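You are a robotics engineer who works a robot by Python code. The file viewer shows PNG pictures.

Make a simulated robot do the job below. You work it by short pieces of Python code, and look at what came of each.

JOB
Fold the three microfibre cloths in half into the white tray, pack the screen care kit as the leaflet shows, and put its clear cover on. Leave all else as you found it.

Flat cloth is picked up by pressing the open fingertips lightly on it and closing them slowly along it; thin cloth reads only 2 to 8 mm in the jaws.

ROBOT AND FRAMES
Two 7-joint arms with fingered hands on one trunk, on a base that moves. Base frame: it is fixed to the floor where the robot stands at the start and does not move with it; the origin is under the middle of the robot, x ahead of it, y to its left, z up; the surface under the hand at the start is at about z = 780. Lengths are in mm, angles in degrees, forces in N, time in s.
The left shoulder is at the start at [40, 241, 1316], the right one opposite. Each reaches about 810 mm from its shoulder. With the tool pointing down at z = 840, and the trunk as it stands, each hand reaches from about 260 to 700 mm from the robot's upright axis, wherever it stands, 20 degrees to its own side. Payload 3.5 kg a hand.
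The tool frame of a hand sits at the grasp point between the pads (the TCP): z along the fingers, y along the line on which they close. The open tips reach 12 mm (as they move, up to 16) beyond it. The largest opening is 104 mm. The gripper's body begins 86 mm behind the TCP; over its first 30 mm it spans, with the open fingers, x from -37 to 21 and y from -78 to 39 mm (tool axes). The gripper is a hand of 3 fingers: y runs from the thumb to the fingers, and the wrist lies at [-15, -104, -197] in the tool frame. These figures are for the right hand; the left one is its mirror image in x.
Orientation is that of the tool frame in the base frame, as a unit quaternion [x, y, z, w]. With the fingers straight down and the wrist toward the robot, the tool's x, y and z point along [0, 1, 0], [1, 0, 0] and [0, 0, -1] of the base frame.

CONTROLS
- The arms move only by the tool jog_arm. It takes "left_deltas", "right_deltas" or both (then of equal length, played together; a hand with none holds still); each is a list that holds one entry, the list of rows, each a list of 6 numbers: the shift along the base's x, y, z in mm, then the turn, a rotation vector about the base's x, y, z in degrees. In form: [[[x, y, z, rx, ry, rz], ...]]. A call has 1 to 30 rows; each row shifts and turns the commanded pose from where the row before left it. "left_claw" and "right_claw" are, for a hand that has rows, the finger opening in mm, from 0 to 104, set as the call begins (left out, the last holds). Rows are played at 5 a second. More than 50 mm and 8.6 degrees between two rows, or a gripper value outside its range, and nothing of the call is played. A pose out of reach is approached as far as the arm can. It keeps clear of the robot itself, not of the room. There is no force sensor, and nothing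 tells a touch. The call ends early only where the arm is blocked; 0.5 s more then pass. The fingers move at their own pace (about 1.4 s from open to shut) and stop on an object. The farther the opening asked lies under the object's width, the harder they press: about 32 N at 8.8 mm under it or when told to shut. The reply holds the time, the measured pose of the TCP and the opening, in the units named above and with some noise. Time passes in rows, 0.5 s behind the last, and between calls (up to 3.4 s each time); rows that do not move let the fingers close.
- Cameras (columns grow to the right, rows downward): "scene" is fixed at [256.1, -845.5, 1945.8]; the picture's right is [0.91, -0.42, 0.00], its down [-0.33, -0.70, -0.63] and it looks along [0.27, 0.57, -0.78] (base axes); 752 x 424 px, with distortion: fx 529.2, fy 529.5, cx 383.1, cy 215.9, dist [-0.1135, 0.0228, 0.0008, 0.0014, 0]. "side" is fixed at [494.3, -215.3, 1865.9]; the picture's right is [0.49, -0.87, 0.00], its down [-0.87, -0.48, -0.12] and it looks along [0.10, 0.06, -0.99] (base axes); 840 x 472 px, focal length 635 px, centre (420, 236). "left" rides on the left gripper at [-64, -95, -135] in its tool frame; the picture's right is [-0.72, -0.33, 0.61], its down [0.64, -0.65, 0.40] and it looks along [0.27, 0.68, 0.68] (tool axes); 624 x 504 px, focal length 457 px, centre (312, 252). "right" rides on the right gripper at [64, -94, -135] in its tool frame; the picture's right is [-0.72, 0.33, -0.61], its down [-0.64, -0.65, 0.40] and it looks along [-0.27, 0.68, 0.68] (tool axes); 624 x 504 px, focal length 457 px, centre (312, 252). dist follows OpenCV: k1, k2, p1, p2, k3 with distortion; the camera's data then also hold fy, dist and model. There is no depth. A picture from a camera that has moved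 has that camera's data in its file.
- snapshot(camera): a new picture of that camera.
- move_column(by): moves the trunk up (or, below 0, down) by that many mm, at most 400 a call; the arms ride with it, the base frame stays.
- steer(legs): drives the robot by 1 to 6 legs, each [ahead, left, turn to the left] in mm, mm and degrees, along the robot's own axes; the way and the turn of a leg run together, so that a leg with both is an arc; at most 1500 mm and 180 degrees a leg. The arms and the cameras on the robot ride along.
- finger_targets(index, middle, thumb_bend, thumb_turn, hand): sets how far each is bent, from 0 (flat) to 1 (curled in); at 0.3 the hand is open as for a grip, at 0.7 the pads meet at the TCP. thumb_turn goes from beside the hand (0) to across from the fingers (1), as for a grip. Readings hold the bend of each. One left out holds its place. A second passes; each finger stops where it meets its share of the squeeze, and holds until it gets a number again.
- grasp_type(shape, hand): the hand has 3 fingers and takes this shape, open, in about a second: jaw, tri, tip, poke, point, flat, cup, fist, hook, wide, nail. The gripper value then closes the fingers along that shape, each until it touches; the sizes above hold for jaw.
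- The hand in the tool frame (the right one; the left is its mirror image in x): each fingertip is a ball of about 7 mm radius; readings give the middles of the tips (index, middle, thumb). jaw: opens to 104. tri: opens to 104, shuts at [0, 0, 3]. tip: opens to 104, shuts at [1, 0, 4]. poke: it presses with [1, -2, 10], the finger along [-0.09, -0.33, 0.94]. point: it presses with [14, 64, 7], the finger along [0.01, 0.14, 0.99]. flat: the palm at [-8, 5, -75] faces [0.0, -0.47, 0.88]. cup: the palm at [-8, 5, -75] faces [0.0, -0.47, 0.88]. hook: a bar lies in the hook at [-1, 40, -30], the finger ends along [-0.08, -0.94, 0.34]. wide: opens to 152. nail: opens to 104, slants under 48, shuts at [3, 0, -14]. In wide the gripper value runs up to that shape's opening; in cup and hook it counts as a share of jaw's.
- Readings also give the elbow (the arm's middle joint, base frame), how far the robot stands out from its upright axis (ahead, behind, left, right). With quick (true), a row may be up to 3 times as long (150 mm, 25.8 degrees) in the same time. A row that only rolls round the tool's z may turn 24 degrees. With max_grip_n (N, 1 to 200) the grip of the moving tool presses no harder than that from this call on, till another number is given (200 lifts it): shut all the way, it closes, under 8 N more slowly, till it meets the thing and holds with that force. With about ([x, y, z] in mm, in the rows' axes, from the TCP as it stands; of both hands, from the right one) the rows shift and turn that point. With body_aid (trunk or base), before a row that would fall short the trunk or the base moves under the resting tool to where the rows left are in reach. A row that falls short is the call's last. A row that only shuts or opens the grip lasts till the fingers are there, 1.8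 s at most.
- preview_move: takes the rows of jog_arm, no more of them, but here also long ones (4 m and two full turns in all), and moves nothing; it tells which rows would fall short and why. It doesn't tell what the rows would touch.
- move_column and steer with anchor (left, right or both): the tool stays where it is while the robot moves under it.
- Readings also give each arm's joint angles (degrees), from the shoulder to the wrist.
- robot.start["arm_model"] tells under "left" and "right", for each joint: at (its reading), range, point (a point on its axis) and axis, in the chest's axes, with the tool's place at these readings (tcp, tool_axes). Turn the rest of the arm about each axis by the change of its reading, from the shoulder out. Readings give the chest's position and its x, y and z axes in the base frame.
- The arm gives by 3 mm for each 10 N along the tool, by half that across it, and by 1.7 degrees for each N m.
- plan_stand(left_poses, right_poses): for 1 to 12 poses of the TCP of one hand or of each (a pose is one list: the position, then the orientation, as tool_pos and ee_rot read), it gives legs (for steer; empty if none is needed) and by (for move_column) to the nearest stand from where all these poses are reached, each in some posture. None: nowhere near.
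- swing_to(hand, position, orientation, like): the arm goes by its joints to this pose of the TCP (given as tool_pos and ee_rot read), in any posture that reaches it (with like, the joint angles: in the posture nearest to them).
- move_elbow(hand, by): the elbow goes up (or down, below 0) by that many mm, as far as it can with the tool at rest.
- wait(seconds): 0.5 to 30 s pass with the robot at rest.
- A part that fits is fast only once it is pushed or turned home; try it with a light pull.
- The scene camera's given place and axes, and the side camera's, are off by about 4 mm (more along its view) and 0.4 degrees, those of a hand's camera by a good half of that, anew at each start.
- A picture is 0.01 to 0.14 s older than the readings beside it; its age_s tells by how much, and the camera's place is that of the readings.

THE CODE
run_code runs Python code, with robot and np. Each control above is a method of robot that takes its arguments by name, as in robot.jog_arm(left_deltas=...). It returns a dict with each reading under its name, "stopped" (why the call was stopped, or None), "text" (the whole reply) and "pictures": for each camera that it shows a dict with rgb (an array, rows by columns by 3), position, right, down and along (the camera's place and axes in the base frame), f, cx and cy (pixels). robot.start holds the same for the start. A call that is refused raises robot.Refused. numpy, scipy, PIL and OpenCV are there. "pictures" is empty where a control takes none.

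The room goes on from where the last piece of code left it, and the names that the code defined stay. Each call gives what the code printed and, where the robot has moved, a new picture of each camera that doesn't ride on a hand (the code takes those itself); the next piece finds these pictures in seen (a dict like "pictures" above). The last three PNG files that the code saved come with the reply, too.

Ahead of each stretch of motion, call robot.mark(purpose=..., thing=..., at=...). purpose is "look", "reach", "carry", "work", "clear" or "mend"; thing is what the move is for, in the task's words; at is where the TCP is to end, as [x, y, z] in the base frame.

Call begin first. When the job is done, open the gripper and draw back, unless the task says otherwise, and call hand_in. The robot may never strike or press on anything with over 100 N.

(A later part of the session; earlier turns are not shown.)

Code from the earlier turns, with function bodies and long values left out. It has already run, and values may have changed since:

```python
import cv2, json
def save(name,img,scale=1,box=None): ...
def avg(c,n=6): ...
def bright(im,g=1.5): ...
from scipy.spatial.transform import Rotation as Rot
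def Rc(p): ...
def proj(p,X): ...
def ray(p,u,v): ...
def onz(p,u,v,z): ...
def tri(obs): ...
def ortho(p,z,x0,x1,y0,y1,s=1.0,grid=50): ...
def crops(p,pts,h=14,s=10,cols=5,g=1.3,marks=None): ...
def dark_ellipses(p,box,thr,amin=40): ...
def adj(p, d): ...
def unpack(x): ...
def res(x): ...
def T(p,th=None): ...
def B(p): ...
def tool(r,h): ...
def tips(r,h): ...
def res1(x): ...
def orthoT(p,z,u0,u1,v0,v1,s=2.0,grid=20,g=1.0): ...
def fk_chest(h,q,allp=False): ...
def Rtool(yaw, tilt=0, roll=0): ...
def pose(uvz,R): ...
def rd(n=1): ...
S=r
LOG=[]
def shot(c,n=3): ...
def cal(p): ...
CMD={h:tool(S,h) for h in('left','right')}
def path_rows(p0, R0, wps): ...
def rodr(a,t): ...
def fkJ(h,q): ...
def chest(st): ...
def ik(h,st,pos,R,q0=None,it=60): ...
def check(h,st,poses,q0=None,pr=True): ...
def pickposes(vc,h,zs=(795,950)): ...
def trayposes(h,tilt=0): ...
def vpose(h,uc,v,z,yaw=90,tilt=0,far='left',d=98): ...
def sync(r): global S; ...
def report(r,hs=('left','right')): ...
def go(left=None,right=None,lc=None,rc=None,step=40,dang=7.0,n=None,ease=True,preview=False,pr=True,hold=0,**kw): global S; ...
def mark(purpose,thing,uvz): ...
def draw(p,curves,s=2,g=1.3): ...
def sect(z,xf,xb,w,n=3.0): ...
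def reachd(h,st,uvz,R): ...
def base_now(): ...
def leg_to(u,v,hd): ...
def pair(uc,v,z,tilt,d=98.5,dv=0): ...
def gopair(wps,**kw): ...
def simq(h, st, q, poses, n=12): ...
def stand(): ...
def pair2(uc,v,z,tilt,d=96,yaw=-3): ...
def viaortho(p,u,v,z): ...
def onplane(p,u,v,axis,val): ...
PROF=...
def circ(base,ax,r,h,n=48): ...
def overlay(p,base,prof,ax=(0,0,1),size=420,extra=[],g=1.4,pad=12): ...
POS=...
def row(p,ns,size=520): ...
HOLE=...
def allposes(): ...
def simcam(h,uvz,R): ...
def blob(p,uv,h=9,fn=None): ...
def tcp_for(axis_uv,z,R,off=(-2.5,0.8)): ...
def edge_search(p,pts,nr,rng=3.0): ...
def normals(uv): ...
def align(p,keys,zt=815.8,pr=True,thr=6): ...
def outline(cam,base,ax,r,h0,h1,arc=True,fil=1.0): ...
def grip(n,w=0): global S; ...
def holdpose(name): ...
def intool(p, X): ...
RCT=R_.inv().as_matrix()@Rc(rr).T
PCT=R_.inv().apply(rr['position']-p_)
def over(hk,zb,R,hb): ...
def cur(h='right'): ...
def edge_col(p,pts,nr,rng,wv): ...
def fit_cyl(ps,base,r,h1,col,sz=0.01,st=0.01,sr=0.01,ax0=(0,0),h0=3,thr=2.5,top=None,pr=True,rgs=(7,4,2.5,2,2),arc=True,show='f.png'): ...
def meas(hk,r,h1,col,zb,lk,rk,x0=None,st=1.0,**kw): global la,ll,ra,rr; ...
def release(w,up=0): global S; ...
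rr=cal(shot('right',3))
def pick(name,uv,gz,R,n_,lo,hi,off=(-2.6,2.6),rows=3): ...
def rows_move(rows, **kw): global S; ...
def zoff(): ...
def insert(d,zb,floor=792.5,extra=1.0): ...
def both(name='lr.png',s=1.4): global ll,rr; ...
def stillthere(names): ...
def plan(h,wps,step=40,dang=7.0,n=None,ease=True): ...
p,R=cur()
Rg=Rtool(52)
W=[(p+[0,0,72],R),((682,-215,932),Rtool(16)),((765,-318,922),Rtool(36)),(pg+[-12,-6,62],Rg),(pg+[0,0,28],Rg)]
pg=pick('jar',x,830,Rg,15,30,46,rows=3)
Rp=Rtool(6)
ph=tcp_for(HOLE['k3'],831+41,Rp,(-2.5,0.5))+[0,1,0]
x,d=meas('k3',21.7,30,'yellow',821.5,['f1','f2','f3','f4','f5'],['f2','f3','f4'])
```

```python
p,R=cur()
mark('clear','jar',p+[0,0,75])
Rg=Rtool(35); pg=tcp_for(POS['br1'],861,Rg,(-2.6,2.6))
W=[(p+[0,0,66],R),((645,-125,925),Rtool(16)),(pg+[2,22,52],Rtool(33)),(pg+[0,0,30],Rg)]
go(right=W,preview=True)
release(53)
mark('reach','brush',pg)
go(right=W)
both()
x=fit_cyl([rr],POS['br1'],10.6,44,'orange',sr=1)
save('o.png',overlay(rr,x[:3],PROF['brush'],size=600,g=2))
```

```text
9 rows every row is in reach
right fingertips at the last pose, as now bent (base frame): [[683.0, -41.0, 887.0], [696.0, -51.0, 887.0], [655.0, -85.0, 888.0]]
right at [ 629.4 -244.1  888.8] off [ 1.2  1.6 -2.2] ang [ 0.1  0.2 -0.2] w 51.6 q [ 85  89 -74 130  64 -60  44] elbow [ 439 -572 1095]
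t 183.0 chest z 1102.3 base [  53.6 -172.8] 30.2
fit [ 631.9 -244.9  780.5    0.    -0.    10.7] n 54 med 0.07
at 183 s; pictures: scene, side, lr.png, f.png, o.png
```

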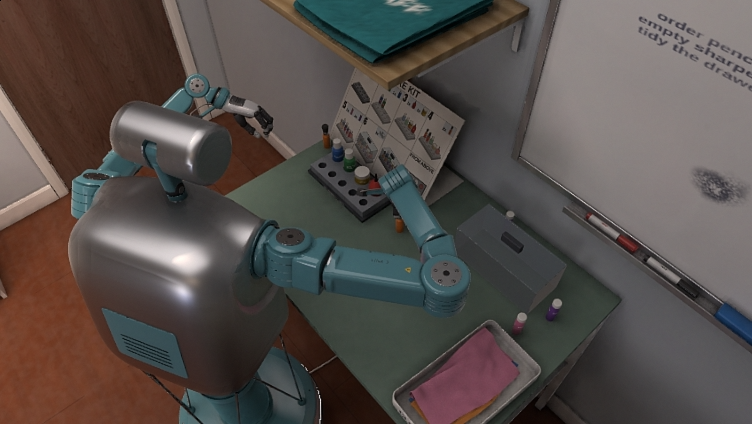

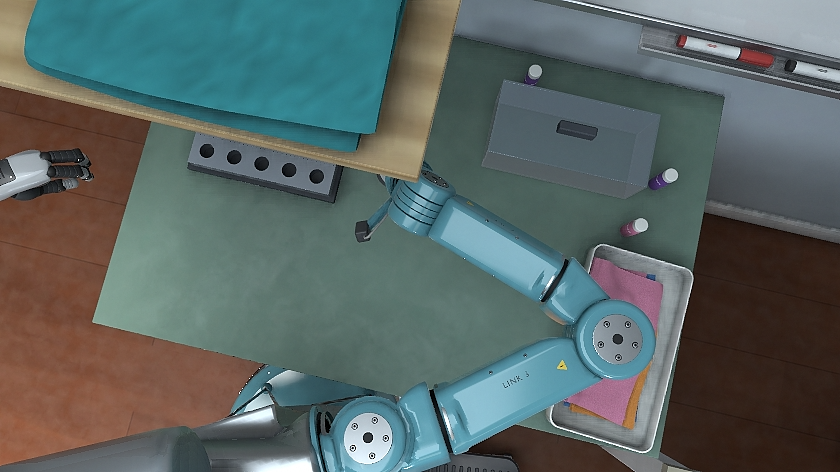

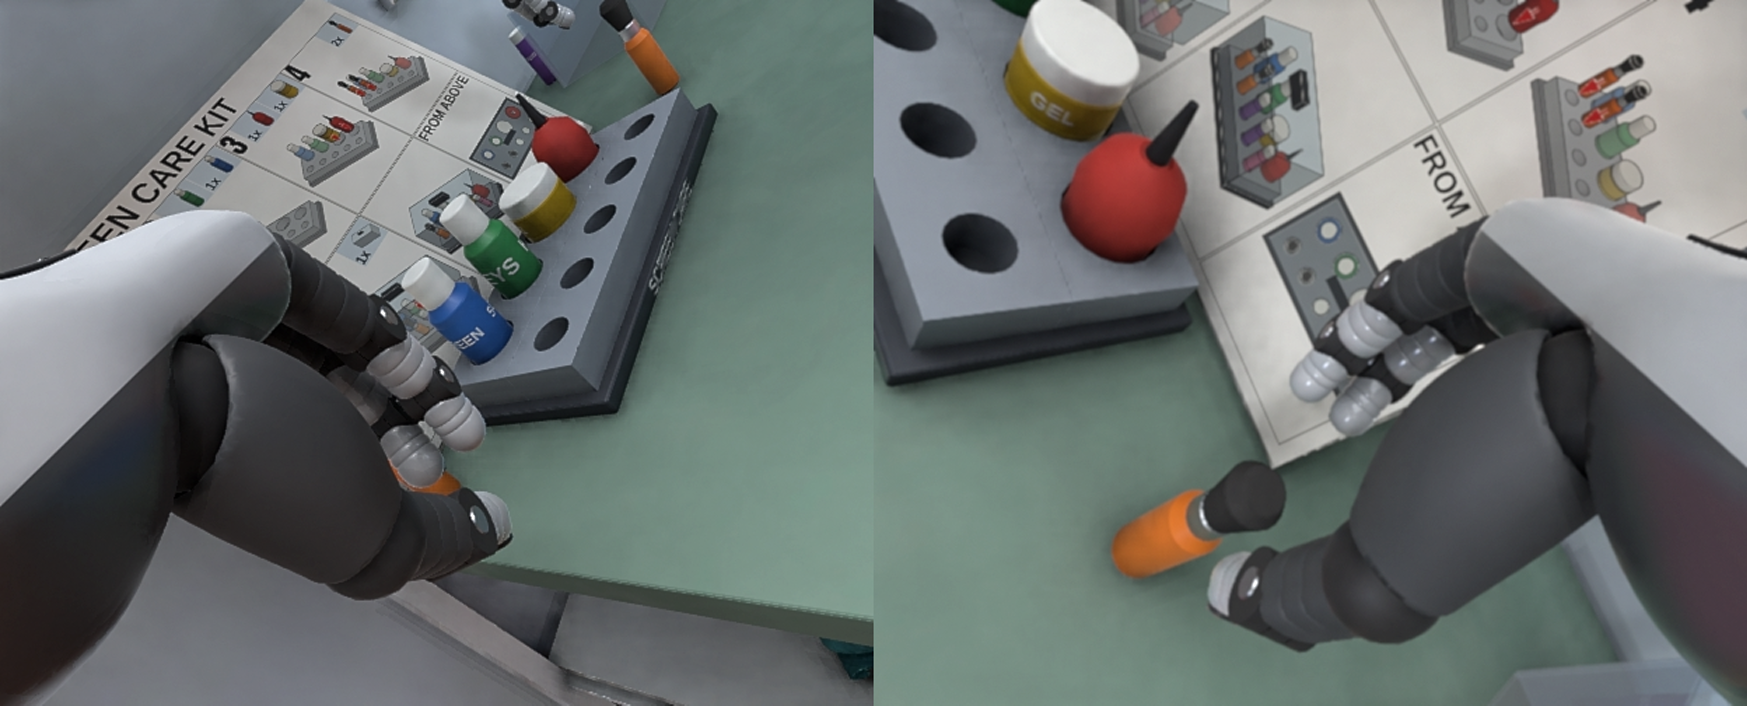

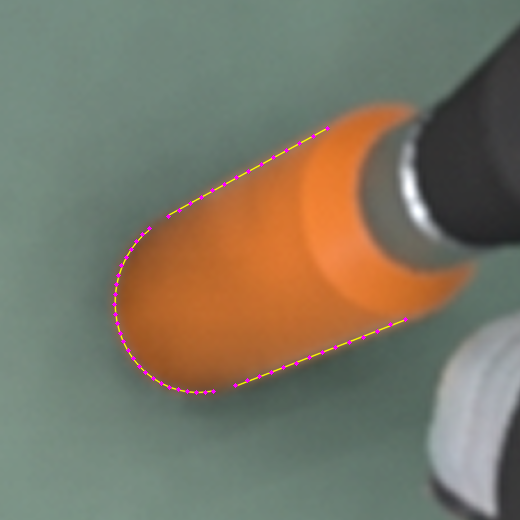

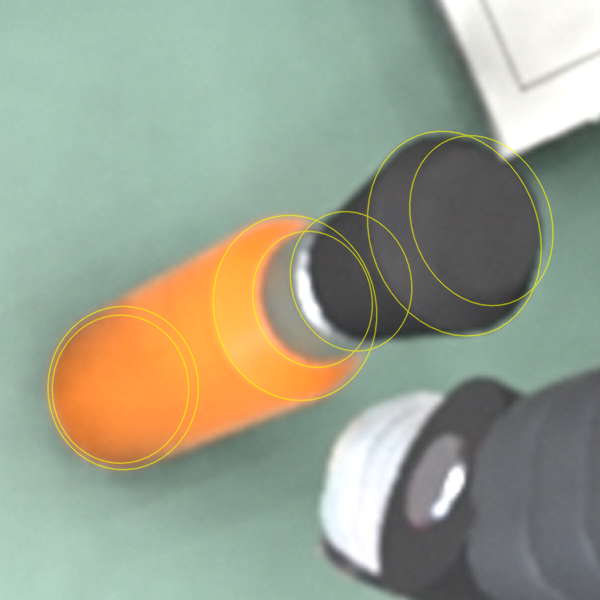

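```python
pg=pick('br1',x,861,Rg,12,5,22,off=(-2.6,3.0),rows=3)
r_=cal(shot('right',2)); xg=fit_cyl([r_],x[:3],10.7,44,'orange',st=3,show='g.png')
Rp=Rtool(37); ph=tcp_for(HOLE['f2'],860+41,Rp,(-2.5,0.5))+[-1,0.5,0]
mark('carry','brush',ph-[0,0,28])
go(right=[(pg+[0,0,35],Rg),(pg+[-10,45,64],Rg),(ph+[2,-35,24],Rp),(ph,Rp)],step=40)
x,d=meas('f2',10.7,44,'orange',821.5,['f1','f3','f4','f5'],['f1','f3','f4'],st=2)
```

```text
right at [ 627.9 -245.8  859.2] off [ 0.7 -0.1 -1.8] ang [ 0.1  0.2 -0.2] w 51.6 q [ 81  89 -77 130  58 -56  47] elbow [ 439 -572 1091]
t 184.0 chest z 1102.3 base [  53.6 -172.8] 30.2
grip 12.6 [[6.7, 9.4, 4.4], [-10.5, 12.5, 3.9], [0.2, -13.9, 2.3]] None
fit [ 629.1 -245.2  780.5   -0.7   -1.    10.7] n 54 med 0.12
right at [600.6  21.1 901. ] off [0.6 1.  0. ] ang [-0.3  0.  -0.2] w 10.0 q [ 93  35 -78 109  51 -83  65] elbow [ 557 -325 1059]
t 188.6 chest z 1103.6 base [  53.6 -172.8] 30.2
fit [602.2  19.5 824.2   1.8  -1.6  10.8] n 107 med 0.16
offset [-0.7  1.6]
at 189 s; pictures: scene, side, g.png, f.png
```

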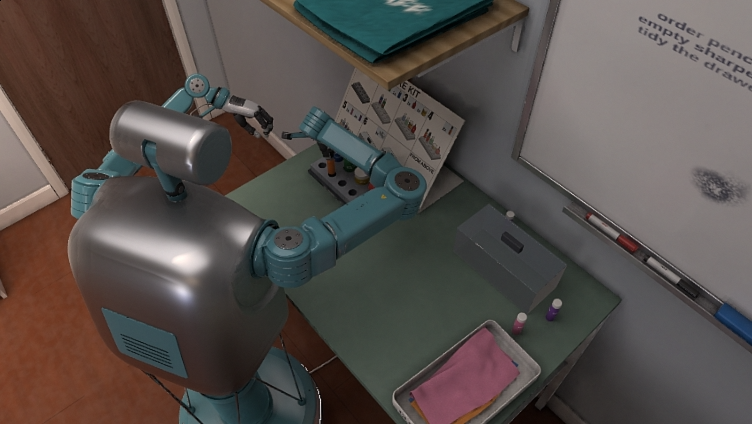

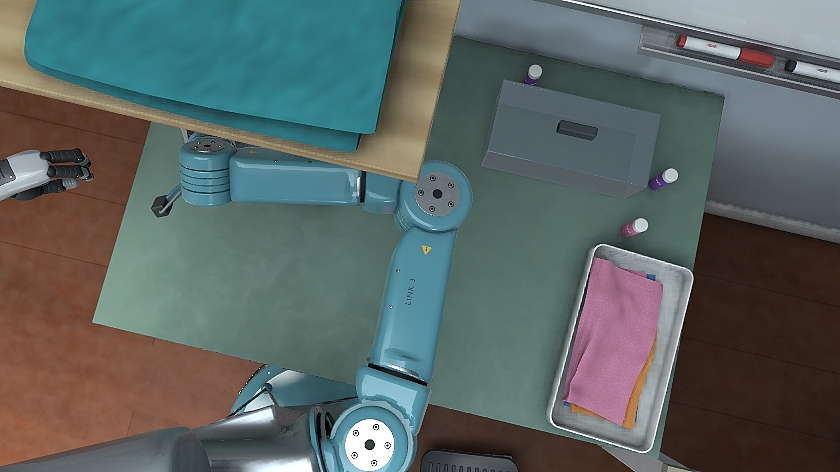

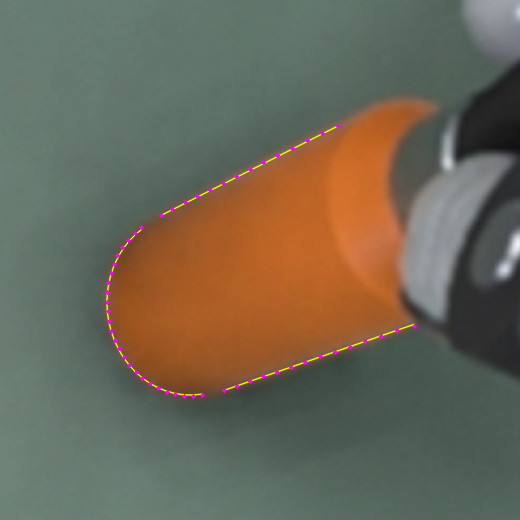

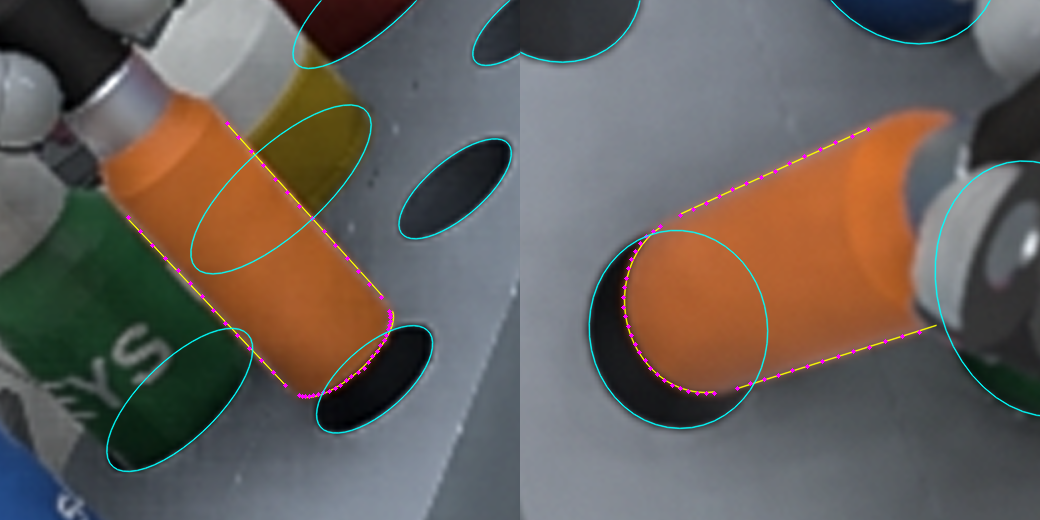

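```python
def aim(x,hk): return x[:2]-HOLE[hk][:2]+np.clip(np.radians(x[3:5])*11,-0.5,0.5)
insert(aim(x,'f2'),x[2]); both()
```

```text
right at [602.3  18.6 887.1] off [ 1.9 -0.2 -0. ] ang [-0.2  0.1 -0.2] w 10.0 q [ 91  36 -78 109  49 -82  65] elbow [ 560 -331 1051]
t 189.6 chest z 1103.6 base [  53.6 -172.8] 30.2
right at [601.5  20.  870.3] off [1.1 1.2 2. ] ang [ 0.   0.  -0.3] w 10.6 q [ 90  36 -80 109  47 -80  67] elbow [ 559 -335 1046]
t 190.6 chest z 1103.3 base [  53.6 -172.8] 30.2
give 1.9979927999067968
at 191 s; pictures: scene, side, lr.png
```

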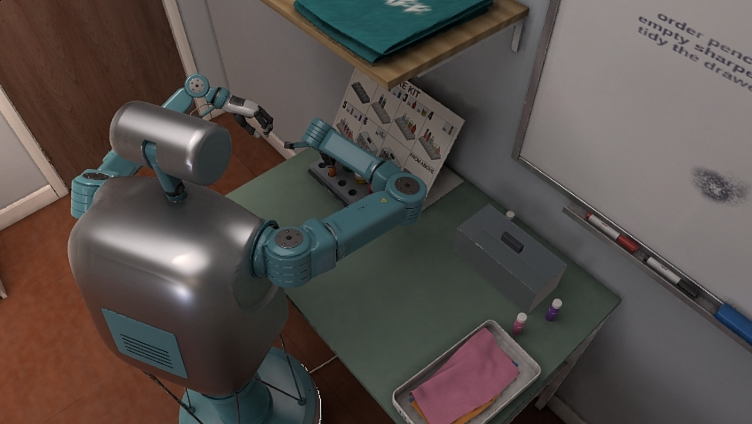

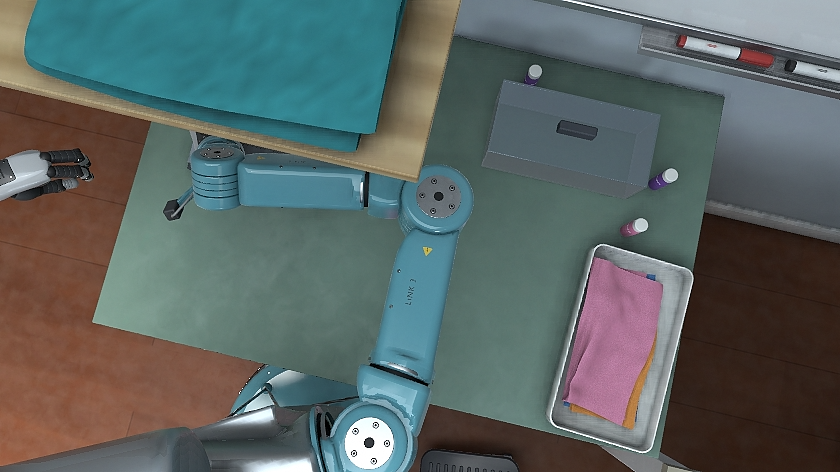

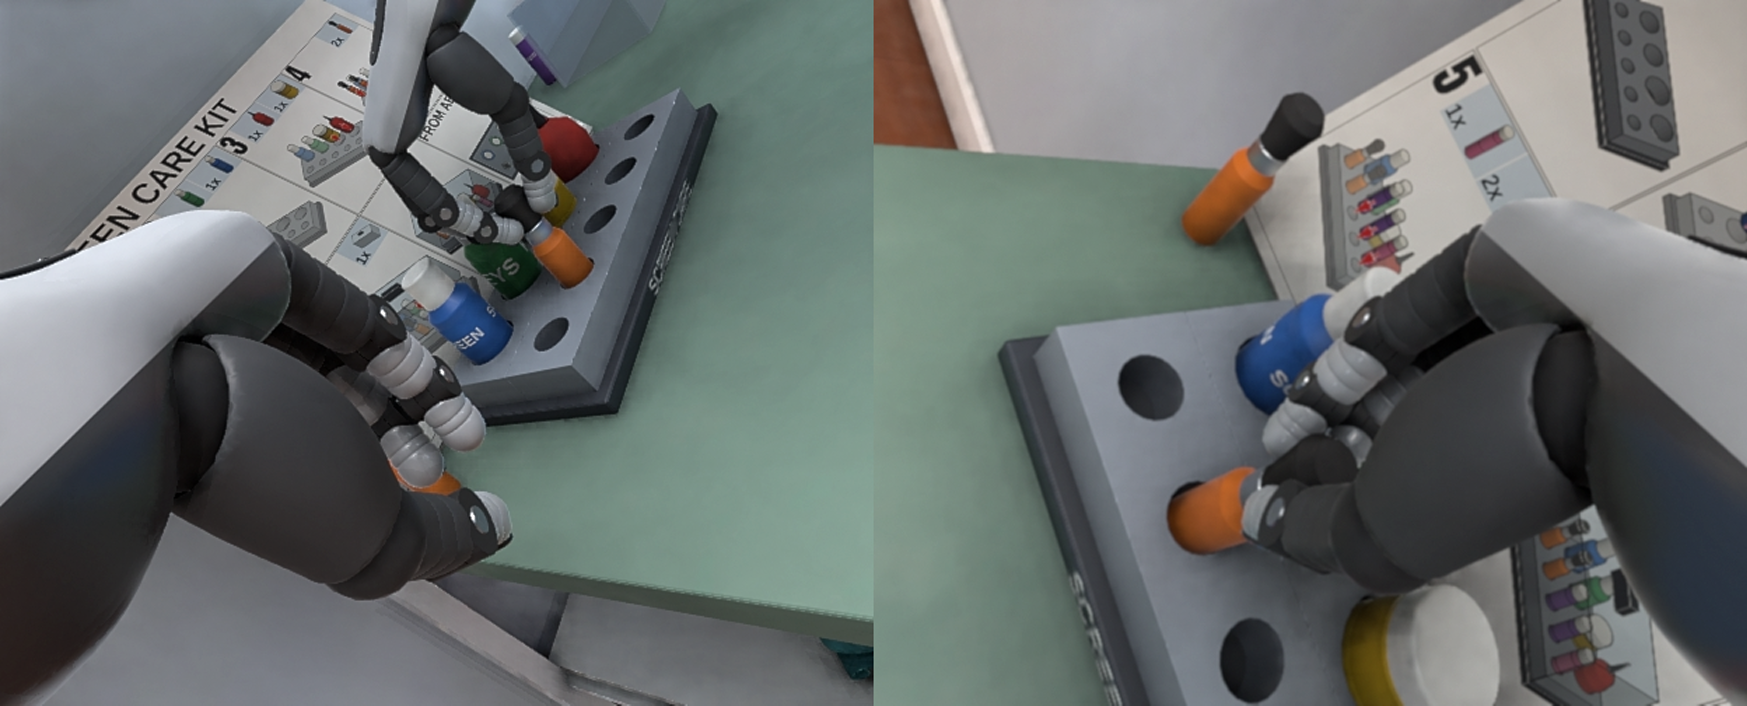

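```python
ra=align(rr,['f1','f3']); x2=fit_cyl([ra],POS['br2'],10.7,44,'orange',sr=0.5,show=None)
assert np.linalg.norm(x2[:2]-POS['br2'][:2])<6
p,R=cur()
mark('clear','brush',p+[0,0,50])
Rg=Rtool(52); pg=tcp_for(POS['br2'],861,Rg,(-2.6,2.0))
W=[(p+[0,0,42],R),((640,85,922),Rtool(46)),(pg+[-4,-8,48],Rg),(pg+[0,0,30],Rg)]
go(right=W,preview=True)
release(37)
mark('reach','brush',pg)
go(right=W)
both()
x=fit_cyl([rr],POS['br2'],10.7,44,'orange',sr=1)
```

```text
right align [ 1.6  0.4  0.6 -0.6  0.   0.1] n 79 med 0.33
fit [681.1 149.7 780.5  -0.    0.   10.5] n 54 med 0.09
7 rows every row is in reach
right fingertips at the last pose, as now bent (base frame): [[610.0, 342.0, 887.0], [627.0, 338.0, 887.0], [607.0, 318.0, 888.0]]
right at [679.7 147.3 891.5] off [ 1.2 -2.2  0.5] ang [-0.   0.4 -0. ] w 35.4 q [ 95  11 -76  58  62 -63  27] elbow [ 535 -205 1066]
t 193.7 chest z 1103.4 base [  53.6 -172.8] 30.2
fit [681.2 153.9 780.5   0.   -0.   10.8] n 54 med 0.10
at 194 s; pictures: scene, side, lr.png, f.png
```

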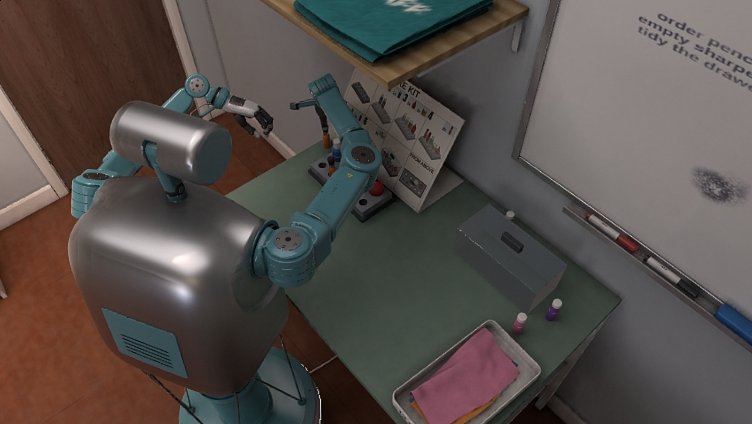

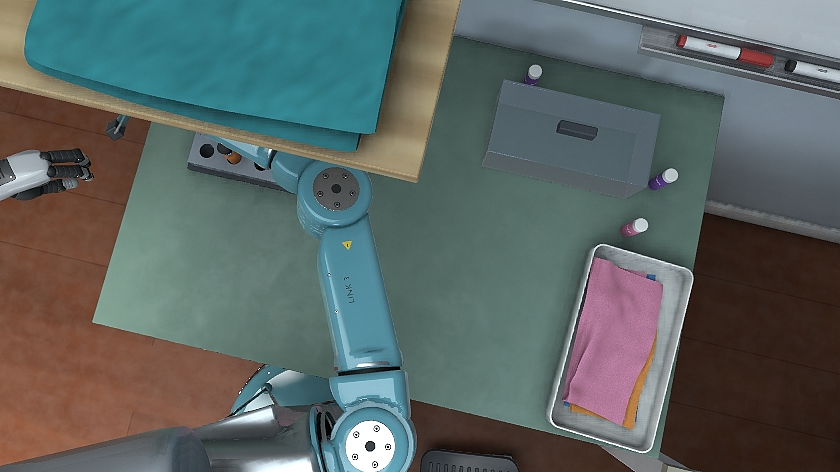

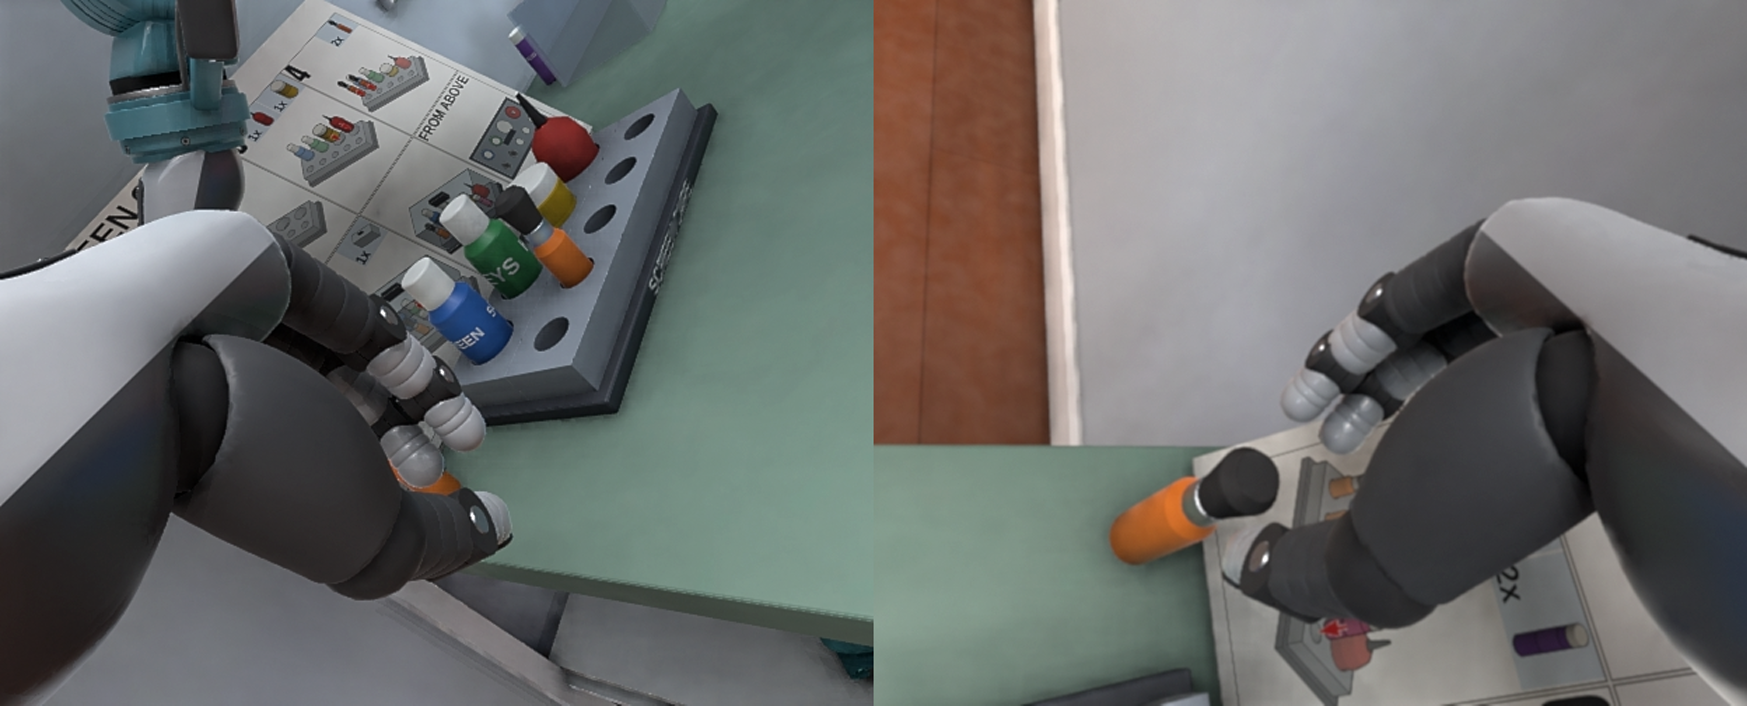

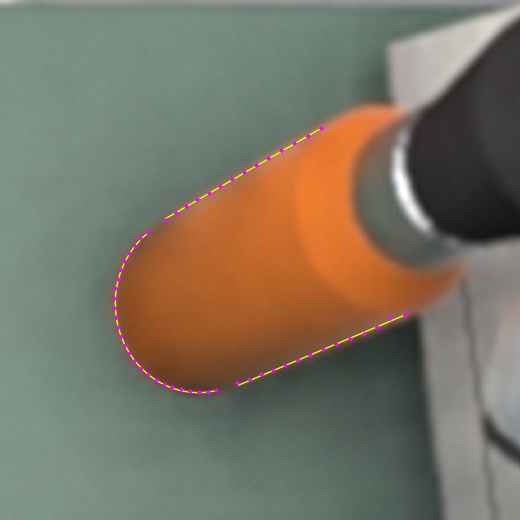

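```python
p_,R_=tool(S,'right'); r9=cal(shot('right',8))
RCT2=R_.inv().as_matrix()@Rc(r9).T; PCT2=R_.inv().apply(r9['position']-p_); print(PCT,PCT2,Rot.from_matrix(RCT2@RCT.T).as_rotvec(degrees=True))
x=fit_cyl([r9],POS['br2'],10.7,44,'orange',sr=1,show=None)
print('item in tool',intool(r9,x[:3]),intool(r9,x[:3]+[0,0,76]))
tp=np.array(S['right_fingertips']); 
im=bright(r9['rgb'],1.3); im=cv2.resize(im[240:440,200:400],None,fx=4,fy=4,interpolation=cv2.INTER_CUBIC)
for t in tp:
    c=np.linalg.inv(RCT)@(t-PCT); uv=np.array([457*c[0]/c[2]+312,457*c[1]/c[2]+252]); rad=457*7/np.linalg.norm(c)
    cv2.circle(im,tuple(np.round((uv+0.5-[200,240])*4).astype(int)),int(rad*4),(255,255,0),1)
save('o.png',im)
```

```text
[  65.4  -94.  -136.5] [  66.4  -95.6 -133.4] [ 0.2 -0.2  0.1]
fit [681.2 153.9 780.5   0.   -0.   10.8] n 54 med 0.08
item in tool [  2.2   9.1 107.7] [ 2.4  8.5 31.7]
at 194 s; pictures: o.png
```

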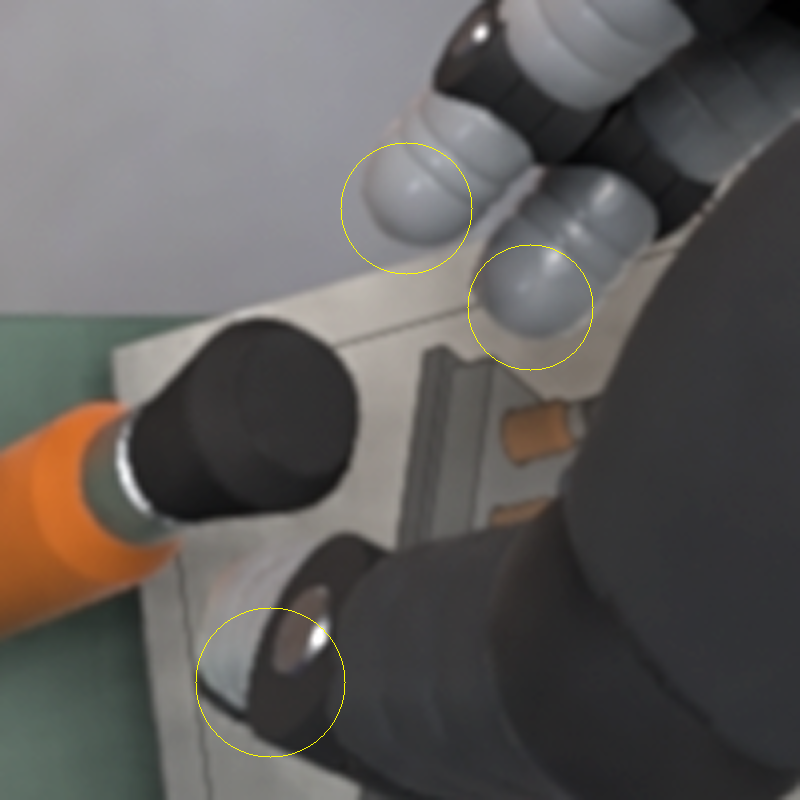

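```python
RCT,PCT=RCT2,PCT2
def pick(name,uv,gz,R,n_,lo,hi,off=(-2.0,1.8),rows=3):
    bias=T(tool(S,'right')[0]-CMD['right'][0])[:2]; p,_=cur()
    pg=tcp_for(np.array(uv[:2])-0.8*bias,gz,R,off); dl=pg-p
    rows_move([(dl[0]*0.9,dl[1]*0.9,dl[2]*0.25),(dl[0]*0.1,dl[1]*0.1,dl[2]*0.5),(0,0,dl[2]*0.25)]); grip(n_)
    assert lo<S['right_width']<hi
    return pg
pg=pick('br2',x,860,Rg,12,5,22,off=(-1.5,1.5))
r_=cal(shot('right',2)); xg=fit_cyl([r_],x[:3],10.7,44,'orange',st=3,show='g.png')
Rp=Rtool(50); ph=tcp_for(HOLE['f1'],860+40,Rp,(-2.0,0.3))+[-1,0.5,0]
mark('carry','brush',ph-[0,0,28])
go(right=[(pg+[-3,0,35],Rg),(pg+[-48,-8,60],Rg),(ph+[3,22,22],Rp),(ph,Rp)],step=36)
x,d=meas('f1',10.7,44,'orange',821.5,['f3','f4','f5'],['f3','f1'],st=2)
```

```text
right at [680.4 155.  859.7] off [ 2.3 -0.4 -0.3] ang [-0.2  0.4  0.1] w 35.4 q [ 92   9 -77  55  60 -59  26] elbow [ 527 -199 1048]
t 194.7 chest z 1103.5 base [  53.6 -172.8] 30.2
grip 12.5 [[6.9, 10.6, 3.9], [-10.3, 12.8, 3.6], [0.2, -14.1, 2.0]] None
fit [681.1 153.5 780.5  -1.6   0.3  10.7] n 54 med 0.20
right at [601.5  68.7 900.3] off [1.4 1.5 0.3] ang [-0.   0.2  0.2] w 12.4 q [ 94  30 -78  99  56 -73  50] elbow [ 561 -298 1061]
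t 198.1 chest z 1102.9 base [  53.6 -172.8] 30.2
fit [601.9  64.  822.3   3.    1.1  10.8] n 108 med 0.18
offset [-1.  -1.6]
at 198 s; pictures: scene, side, g.png, f.png
```

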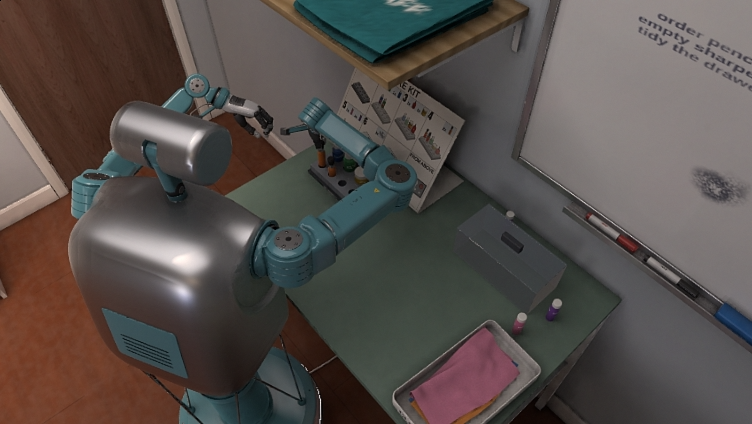

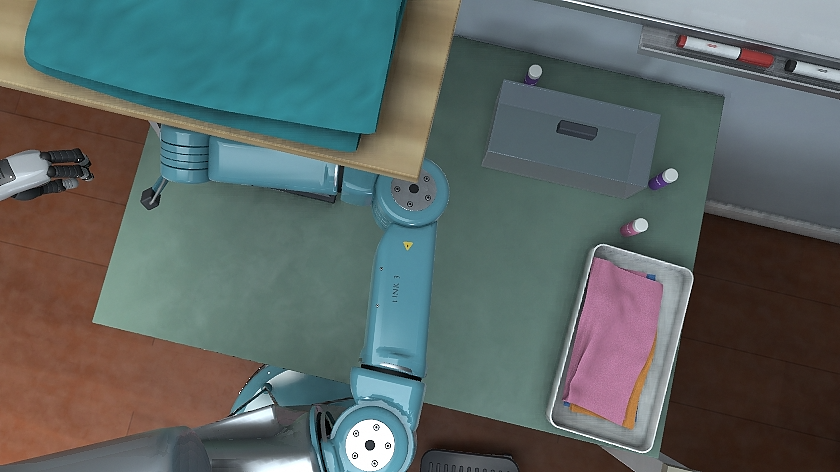

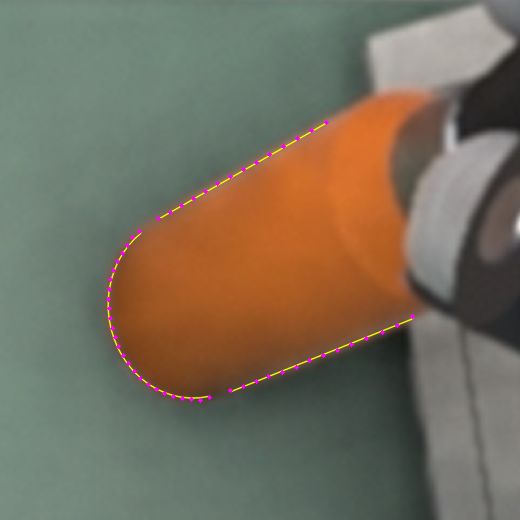

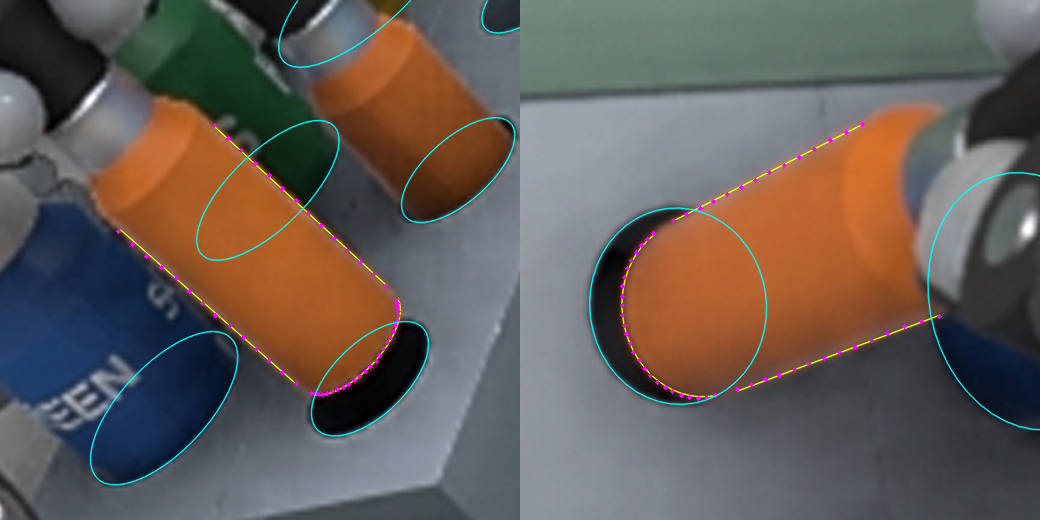

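```python
insert(aim(x,'f1'),x[2]); both()
stillthere(['pur2','pur1','pink'])
```

```text
right at [601.6  68.9 887.5] off [ 0.9  0.4 -0.5] ang [-0.4  0.3  0.1] w 12.4 q [ 93  30 -79  98  54 -72  50] elbow [ 555 -299 1056]
t 199.1 chest z 1102.9 base [  53.6 -172.8] 30.2
right at [603.9  68.2 870.4] off [ 3.2 -0.4  1.2] ang [0.1 0.1 0.1] w 12.5 q [ 91  30 -80  98  52 -71  51] elbow [ 553 -300 1046]
t 200.0 chest z 1103.0 base [  53.6 -172.8] 30.2
give 0.9199510922437639
at 200 s; pictures: scene, side, lr.png, st.png
```

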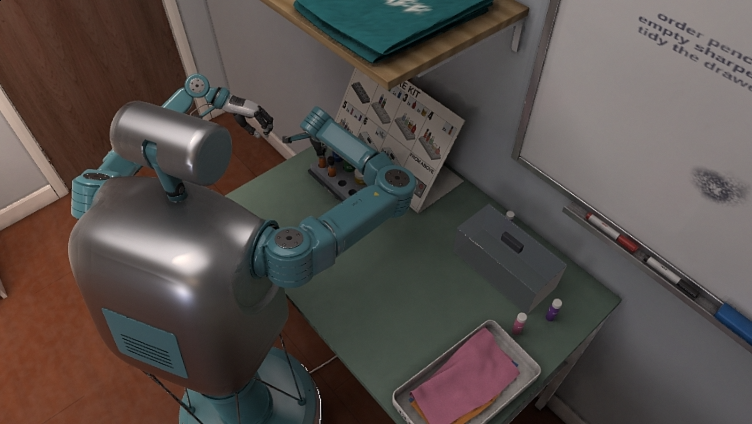

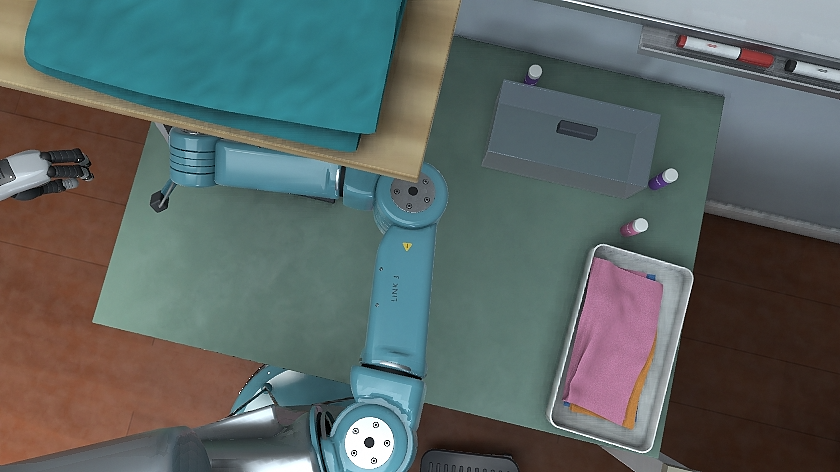

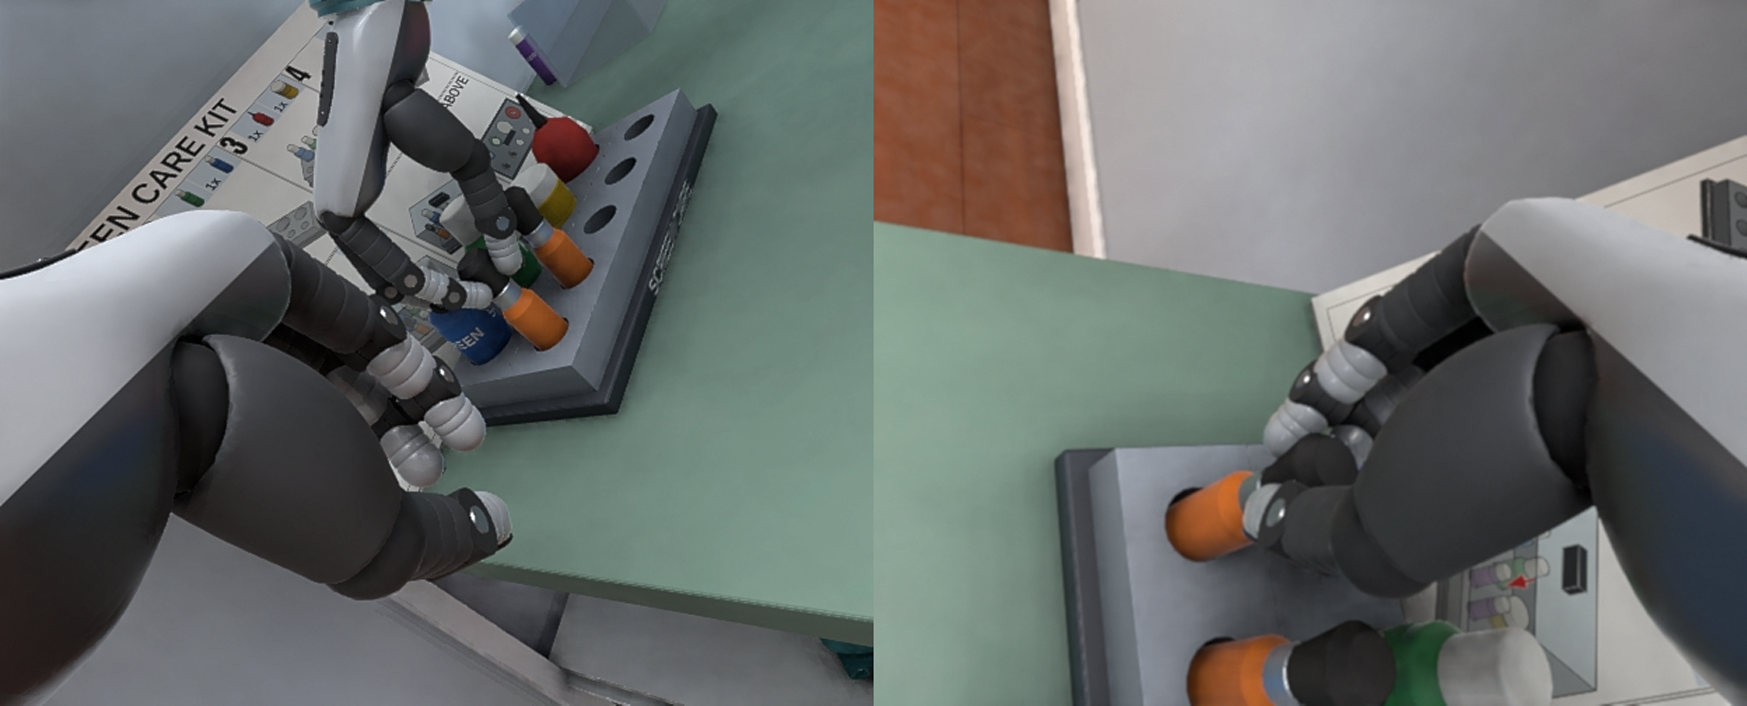

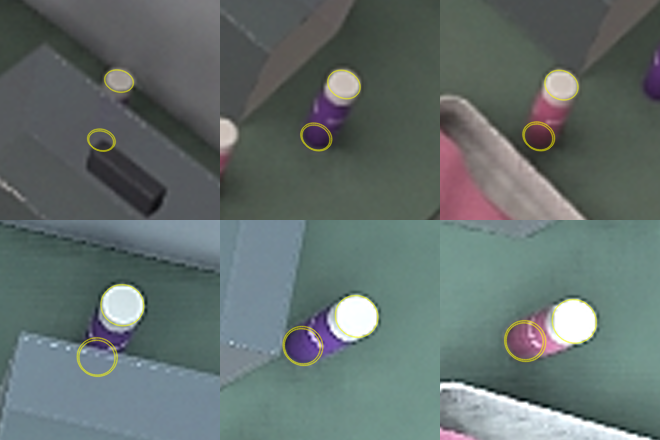

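```python
Ls=[q for q in LOG if q['cam']=='left']
def side_view(p,tcp,R,x0=0,s=3.5):
    ys=np.arange(-130,90,1/s); zs=np.arange(-170,30,1/s); Y,Z=np.meshgrid(ys,zs)
    Wp=B(tcp)+R.apply(np.stack([np.full(Y.size,x0),Y.ravel(),Z.ravel()],1)); uv=proj(p,Wp).astype(np.float32)
    im=bright(cv2.remap(p['rgb'],uv[:,0].reshape(Y.shape),uv[:,1].reshape(Y.shape),cv2.INTER_CUBIC),2.0); ov=im.copy()
    for y in range(-120,90,20): c=int((y+130)*s); cv2.line(ov,(c,0),(c,im.shape[0]),(255,255,0),1); cv2.putText(im,str(y),(c,12),0,0.45,(255,0,0),1); cv2.putText(ov,str(y),(c,12),0,0.45,(255,0,0),1)
    for z in range(-160,30,20): c=int((z+170)*s); cv2.line(ov,(0,c),(im.shape[1],c),(255,255,0),1); cv2.putText(im,str(z),(2,c),0,0.45,(255,0,0),1); cv2.putText(ov,str(z),(2,c),0,0.45,(255,0,0),1)
    return cv2.addWeighted(im,0.7,ov,0.3,0)
print(len(Ls))
# the picture at the jar's insertion (opening 35.5, yaw 6)
for i in range(-9,-4): print(i,Ls[i]['rgb'].shape)
save('o.png',np.hstack([cv2.resize(Ls[i]['rgb'],None,fx=.5,fy=.5) for i in range(-10,-4)]))
save('a.png',side_view(cal(Ls[-7]),np.array([655,-53.6,842.5]),Rtool(6)))
st=stand()
for yw in(-50,-60,-65,-70):
    Rg=Rtool(yw); pg=tcp_for(POS['pur2'],852,Rg)
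    W=[((610,40,925),Rtool(48)),((660,-250,935),Rtool(0)),((780,-420,940),Rtool(yw*0.8)),(pg+[0,0,60],Rg),(pg,Rg)]
    o=simq('right',st,S['right_joint angles'],W)[-1]; print(yw,np.round(o[0]),np.round(o[1]),np.round(o[2]),'%.1f'%o[3],'cam',np.round(T(simcam('right',pg,Rg)['position'])))
```

```text
63
-9 (504, 624, 3)
-8 (504, 624, 3)
-7 (504, 624, 3)
-6 (504, 624, 3)
-5 (504, 624, 3)
-50 [ 87.  64. -76.  64.  47. -82.  83.] [ 517. -480. 1064.] [ 774. -369. 1049.] 0.0 cam [ 841. -326.  987.]
-60 [ 88.  59. -76.  57.  46. -87.  89.] [ 527. -459. 1063.] [ 788. -357. 1049.] 0.0 cam [ 861. -326.  987.]
-65 [ 88.  57. -76.  54.  45. -89.  92.] [ 533. -447. 1062.] [ 795. -352. 1049.] 0.0 cam [ 871. -327.  987.]
-70 [ 89.  54. -75.  49.  45. -91.  94.] [ 538. -434. 1062.] [ 803. -347. 1049.] 0.0 cam [ 881. -329.  987.]
at 200 s; pictures: o.png, a.png
```

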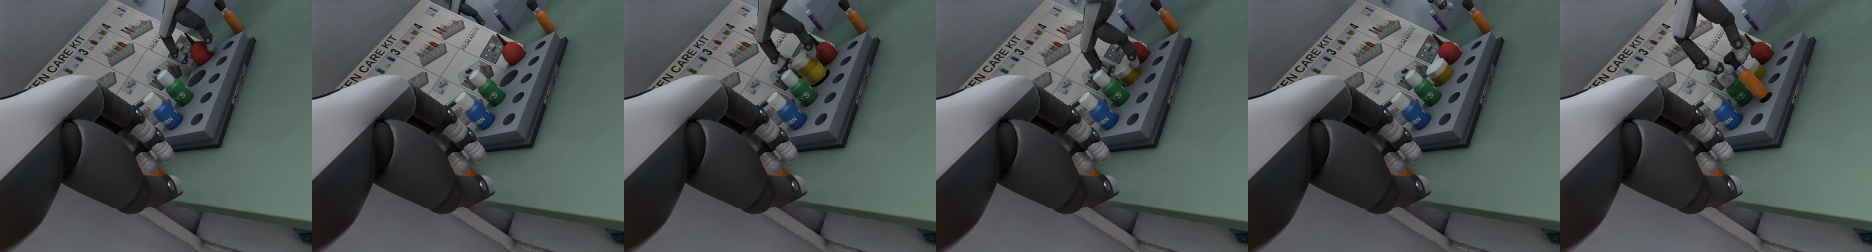

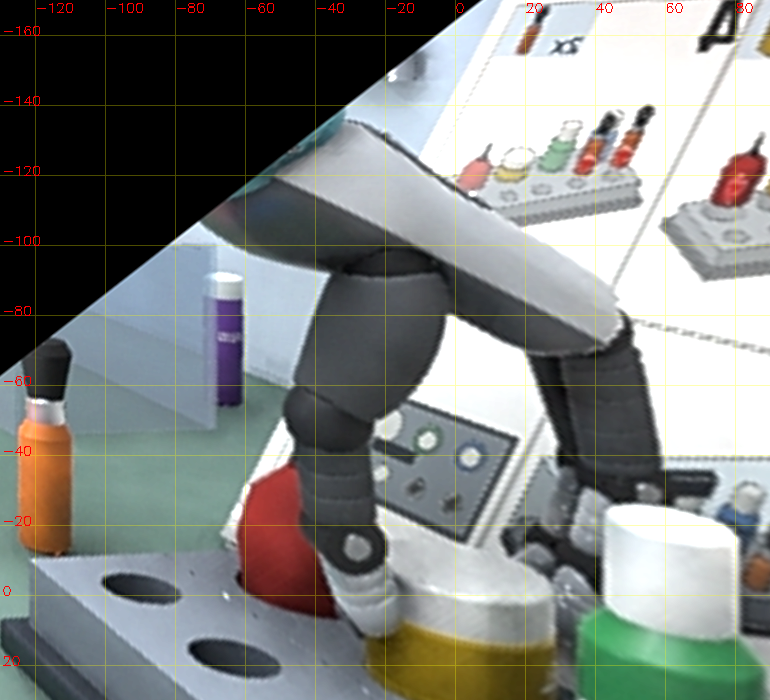

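```python
p,R=cur()
mark('clear','brush',p+[0,0,50])
Rg=Rtool(-60); pg=tcp_for(POS['pur2'],852,Rg,(-2.0,1.0))
W=[(p+[0,0,42],R),((618,-100,932),Rtool(25)),((680,-295,942),Rtool(-14)),((785,-412,938),Rtool(-50)),(pg+[-4,2,66],Rg),(pg+[0,0,31],Rg)]
go(right=W,preview=True,dang=7.5)
release(36)
mark('reach','purple tube',pg)
go(right=W,dang=7.5)
both()
x=fit_cyl([rr],POS['pur2'],10.6,50,'purple',sr=1)
```

```text
21 rows every row is in reach
right fingertips at the last pose, as now bent (base frame): [[953.0, -191.0, 879.0], [943.0, -204.0, 879.0], [932.0, -178.0, 880.0]]
right at [ 852.8 -440.2  881.7] off [ 0.5 -0.4 -1.3] ang [0.  0.  0.3] w 36.7 q [ 91  62 -74  60  45 -90  87] elbow [ 527 -464 1072]
t 206.0 chest z 1103.8 base [  53.6 -172.8] 30.2
fit [ 851.7 -443.3  780.5   -0.     0.    11. ] n 53 med 0.20
at 206 s; pictures: scene, side, lr.png, f.png
```

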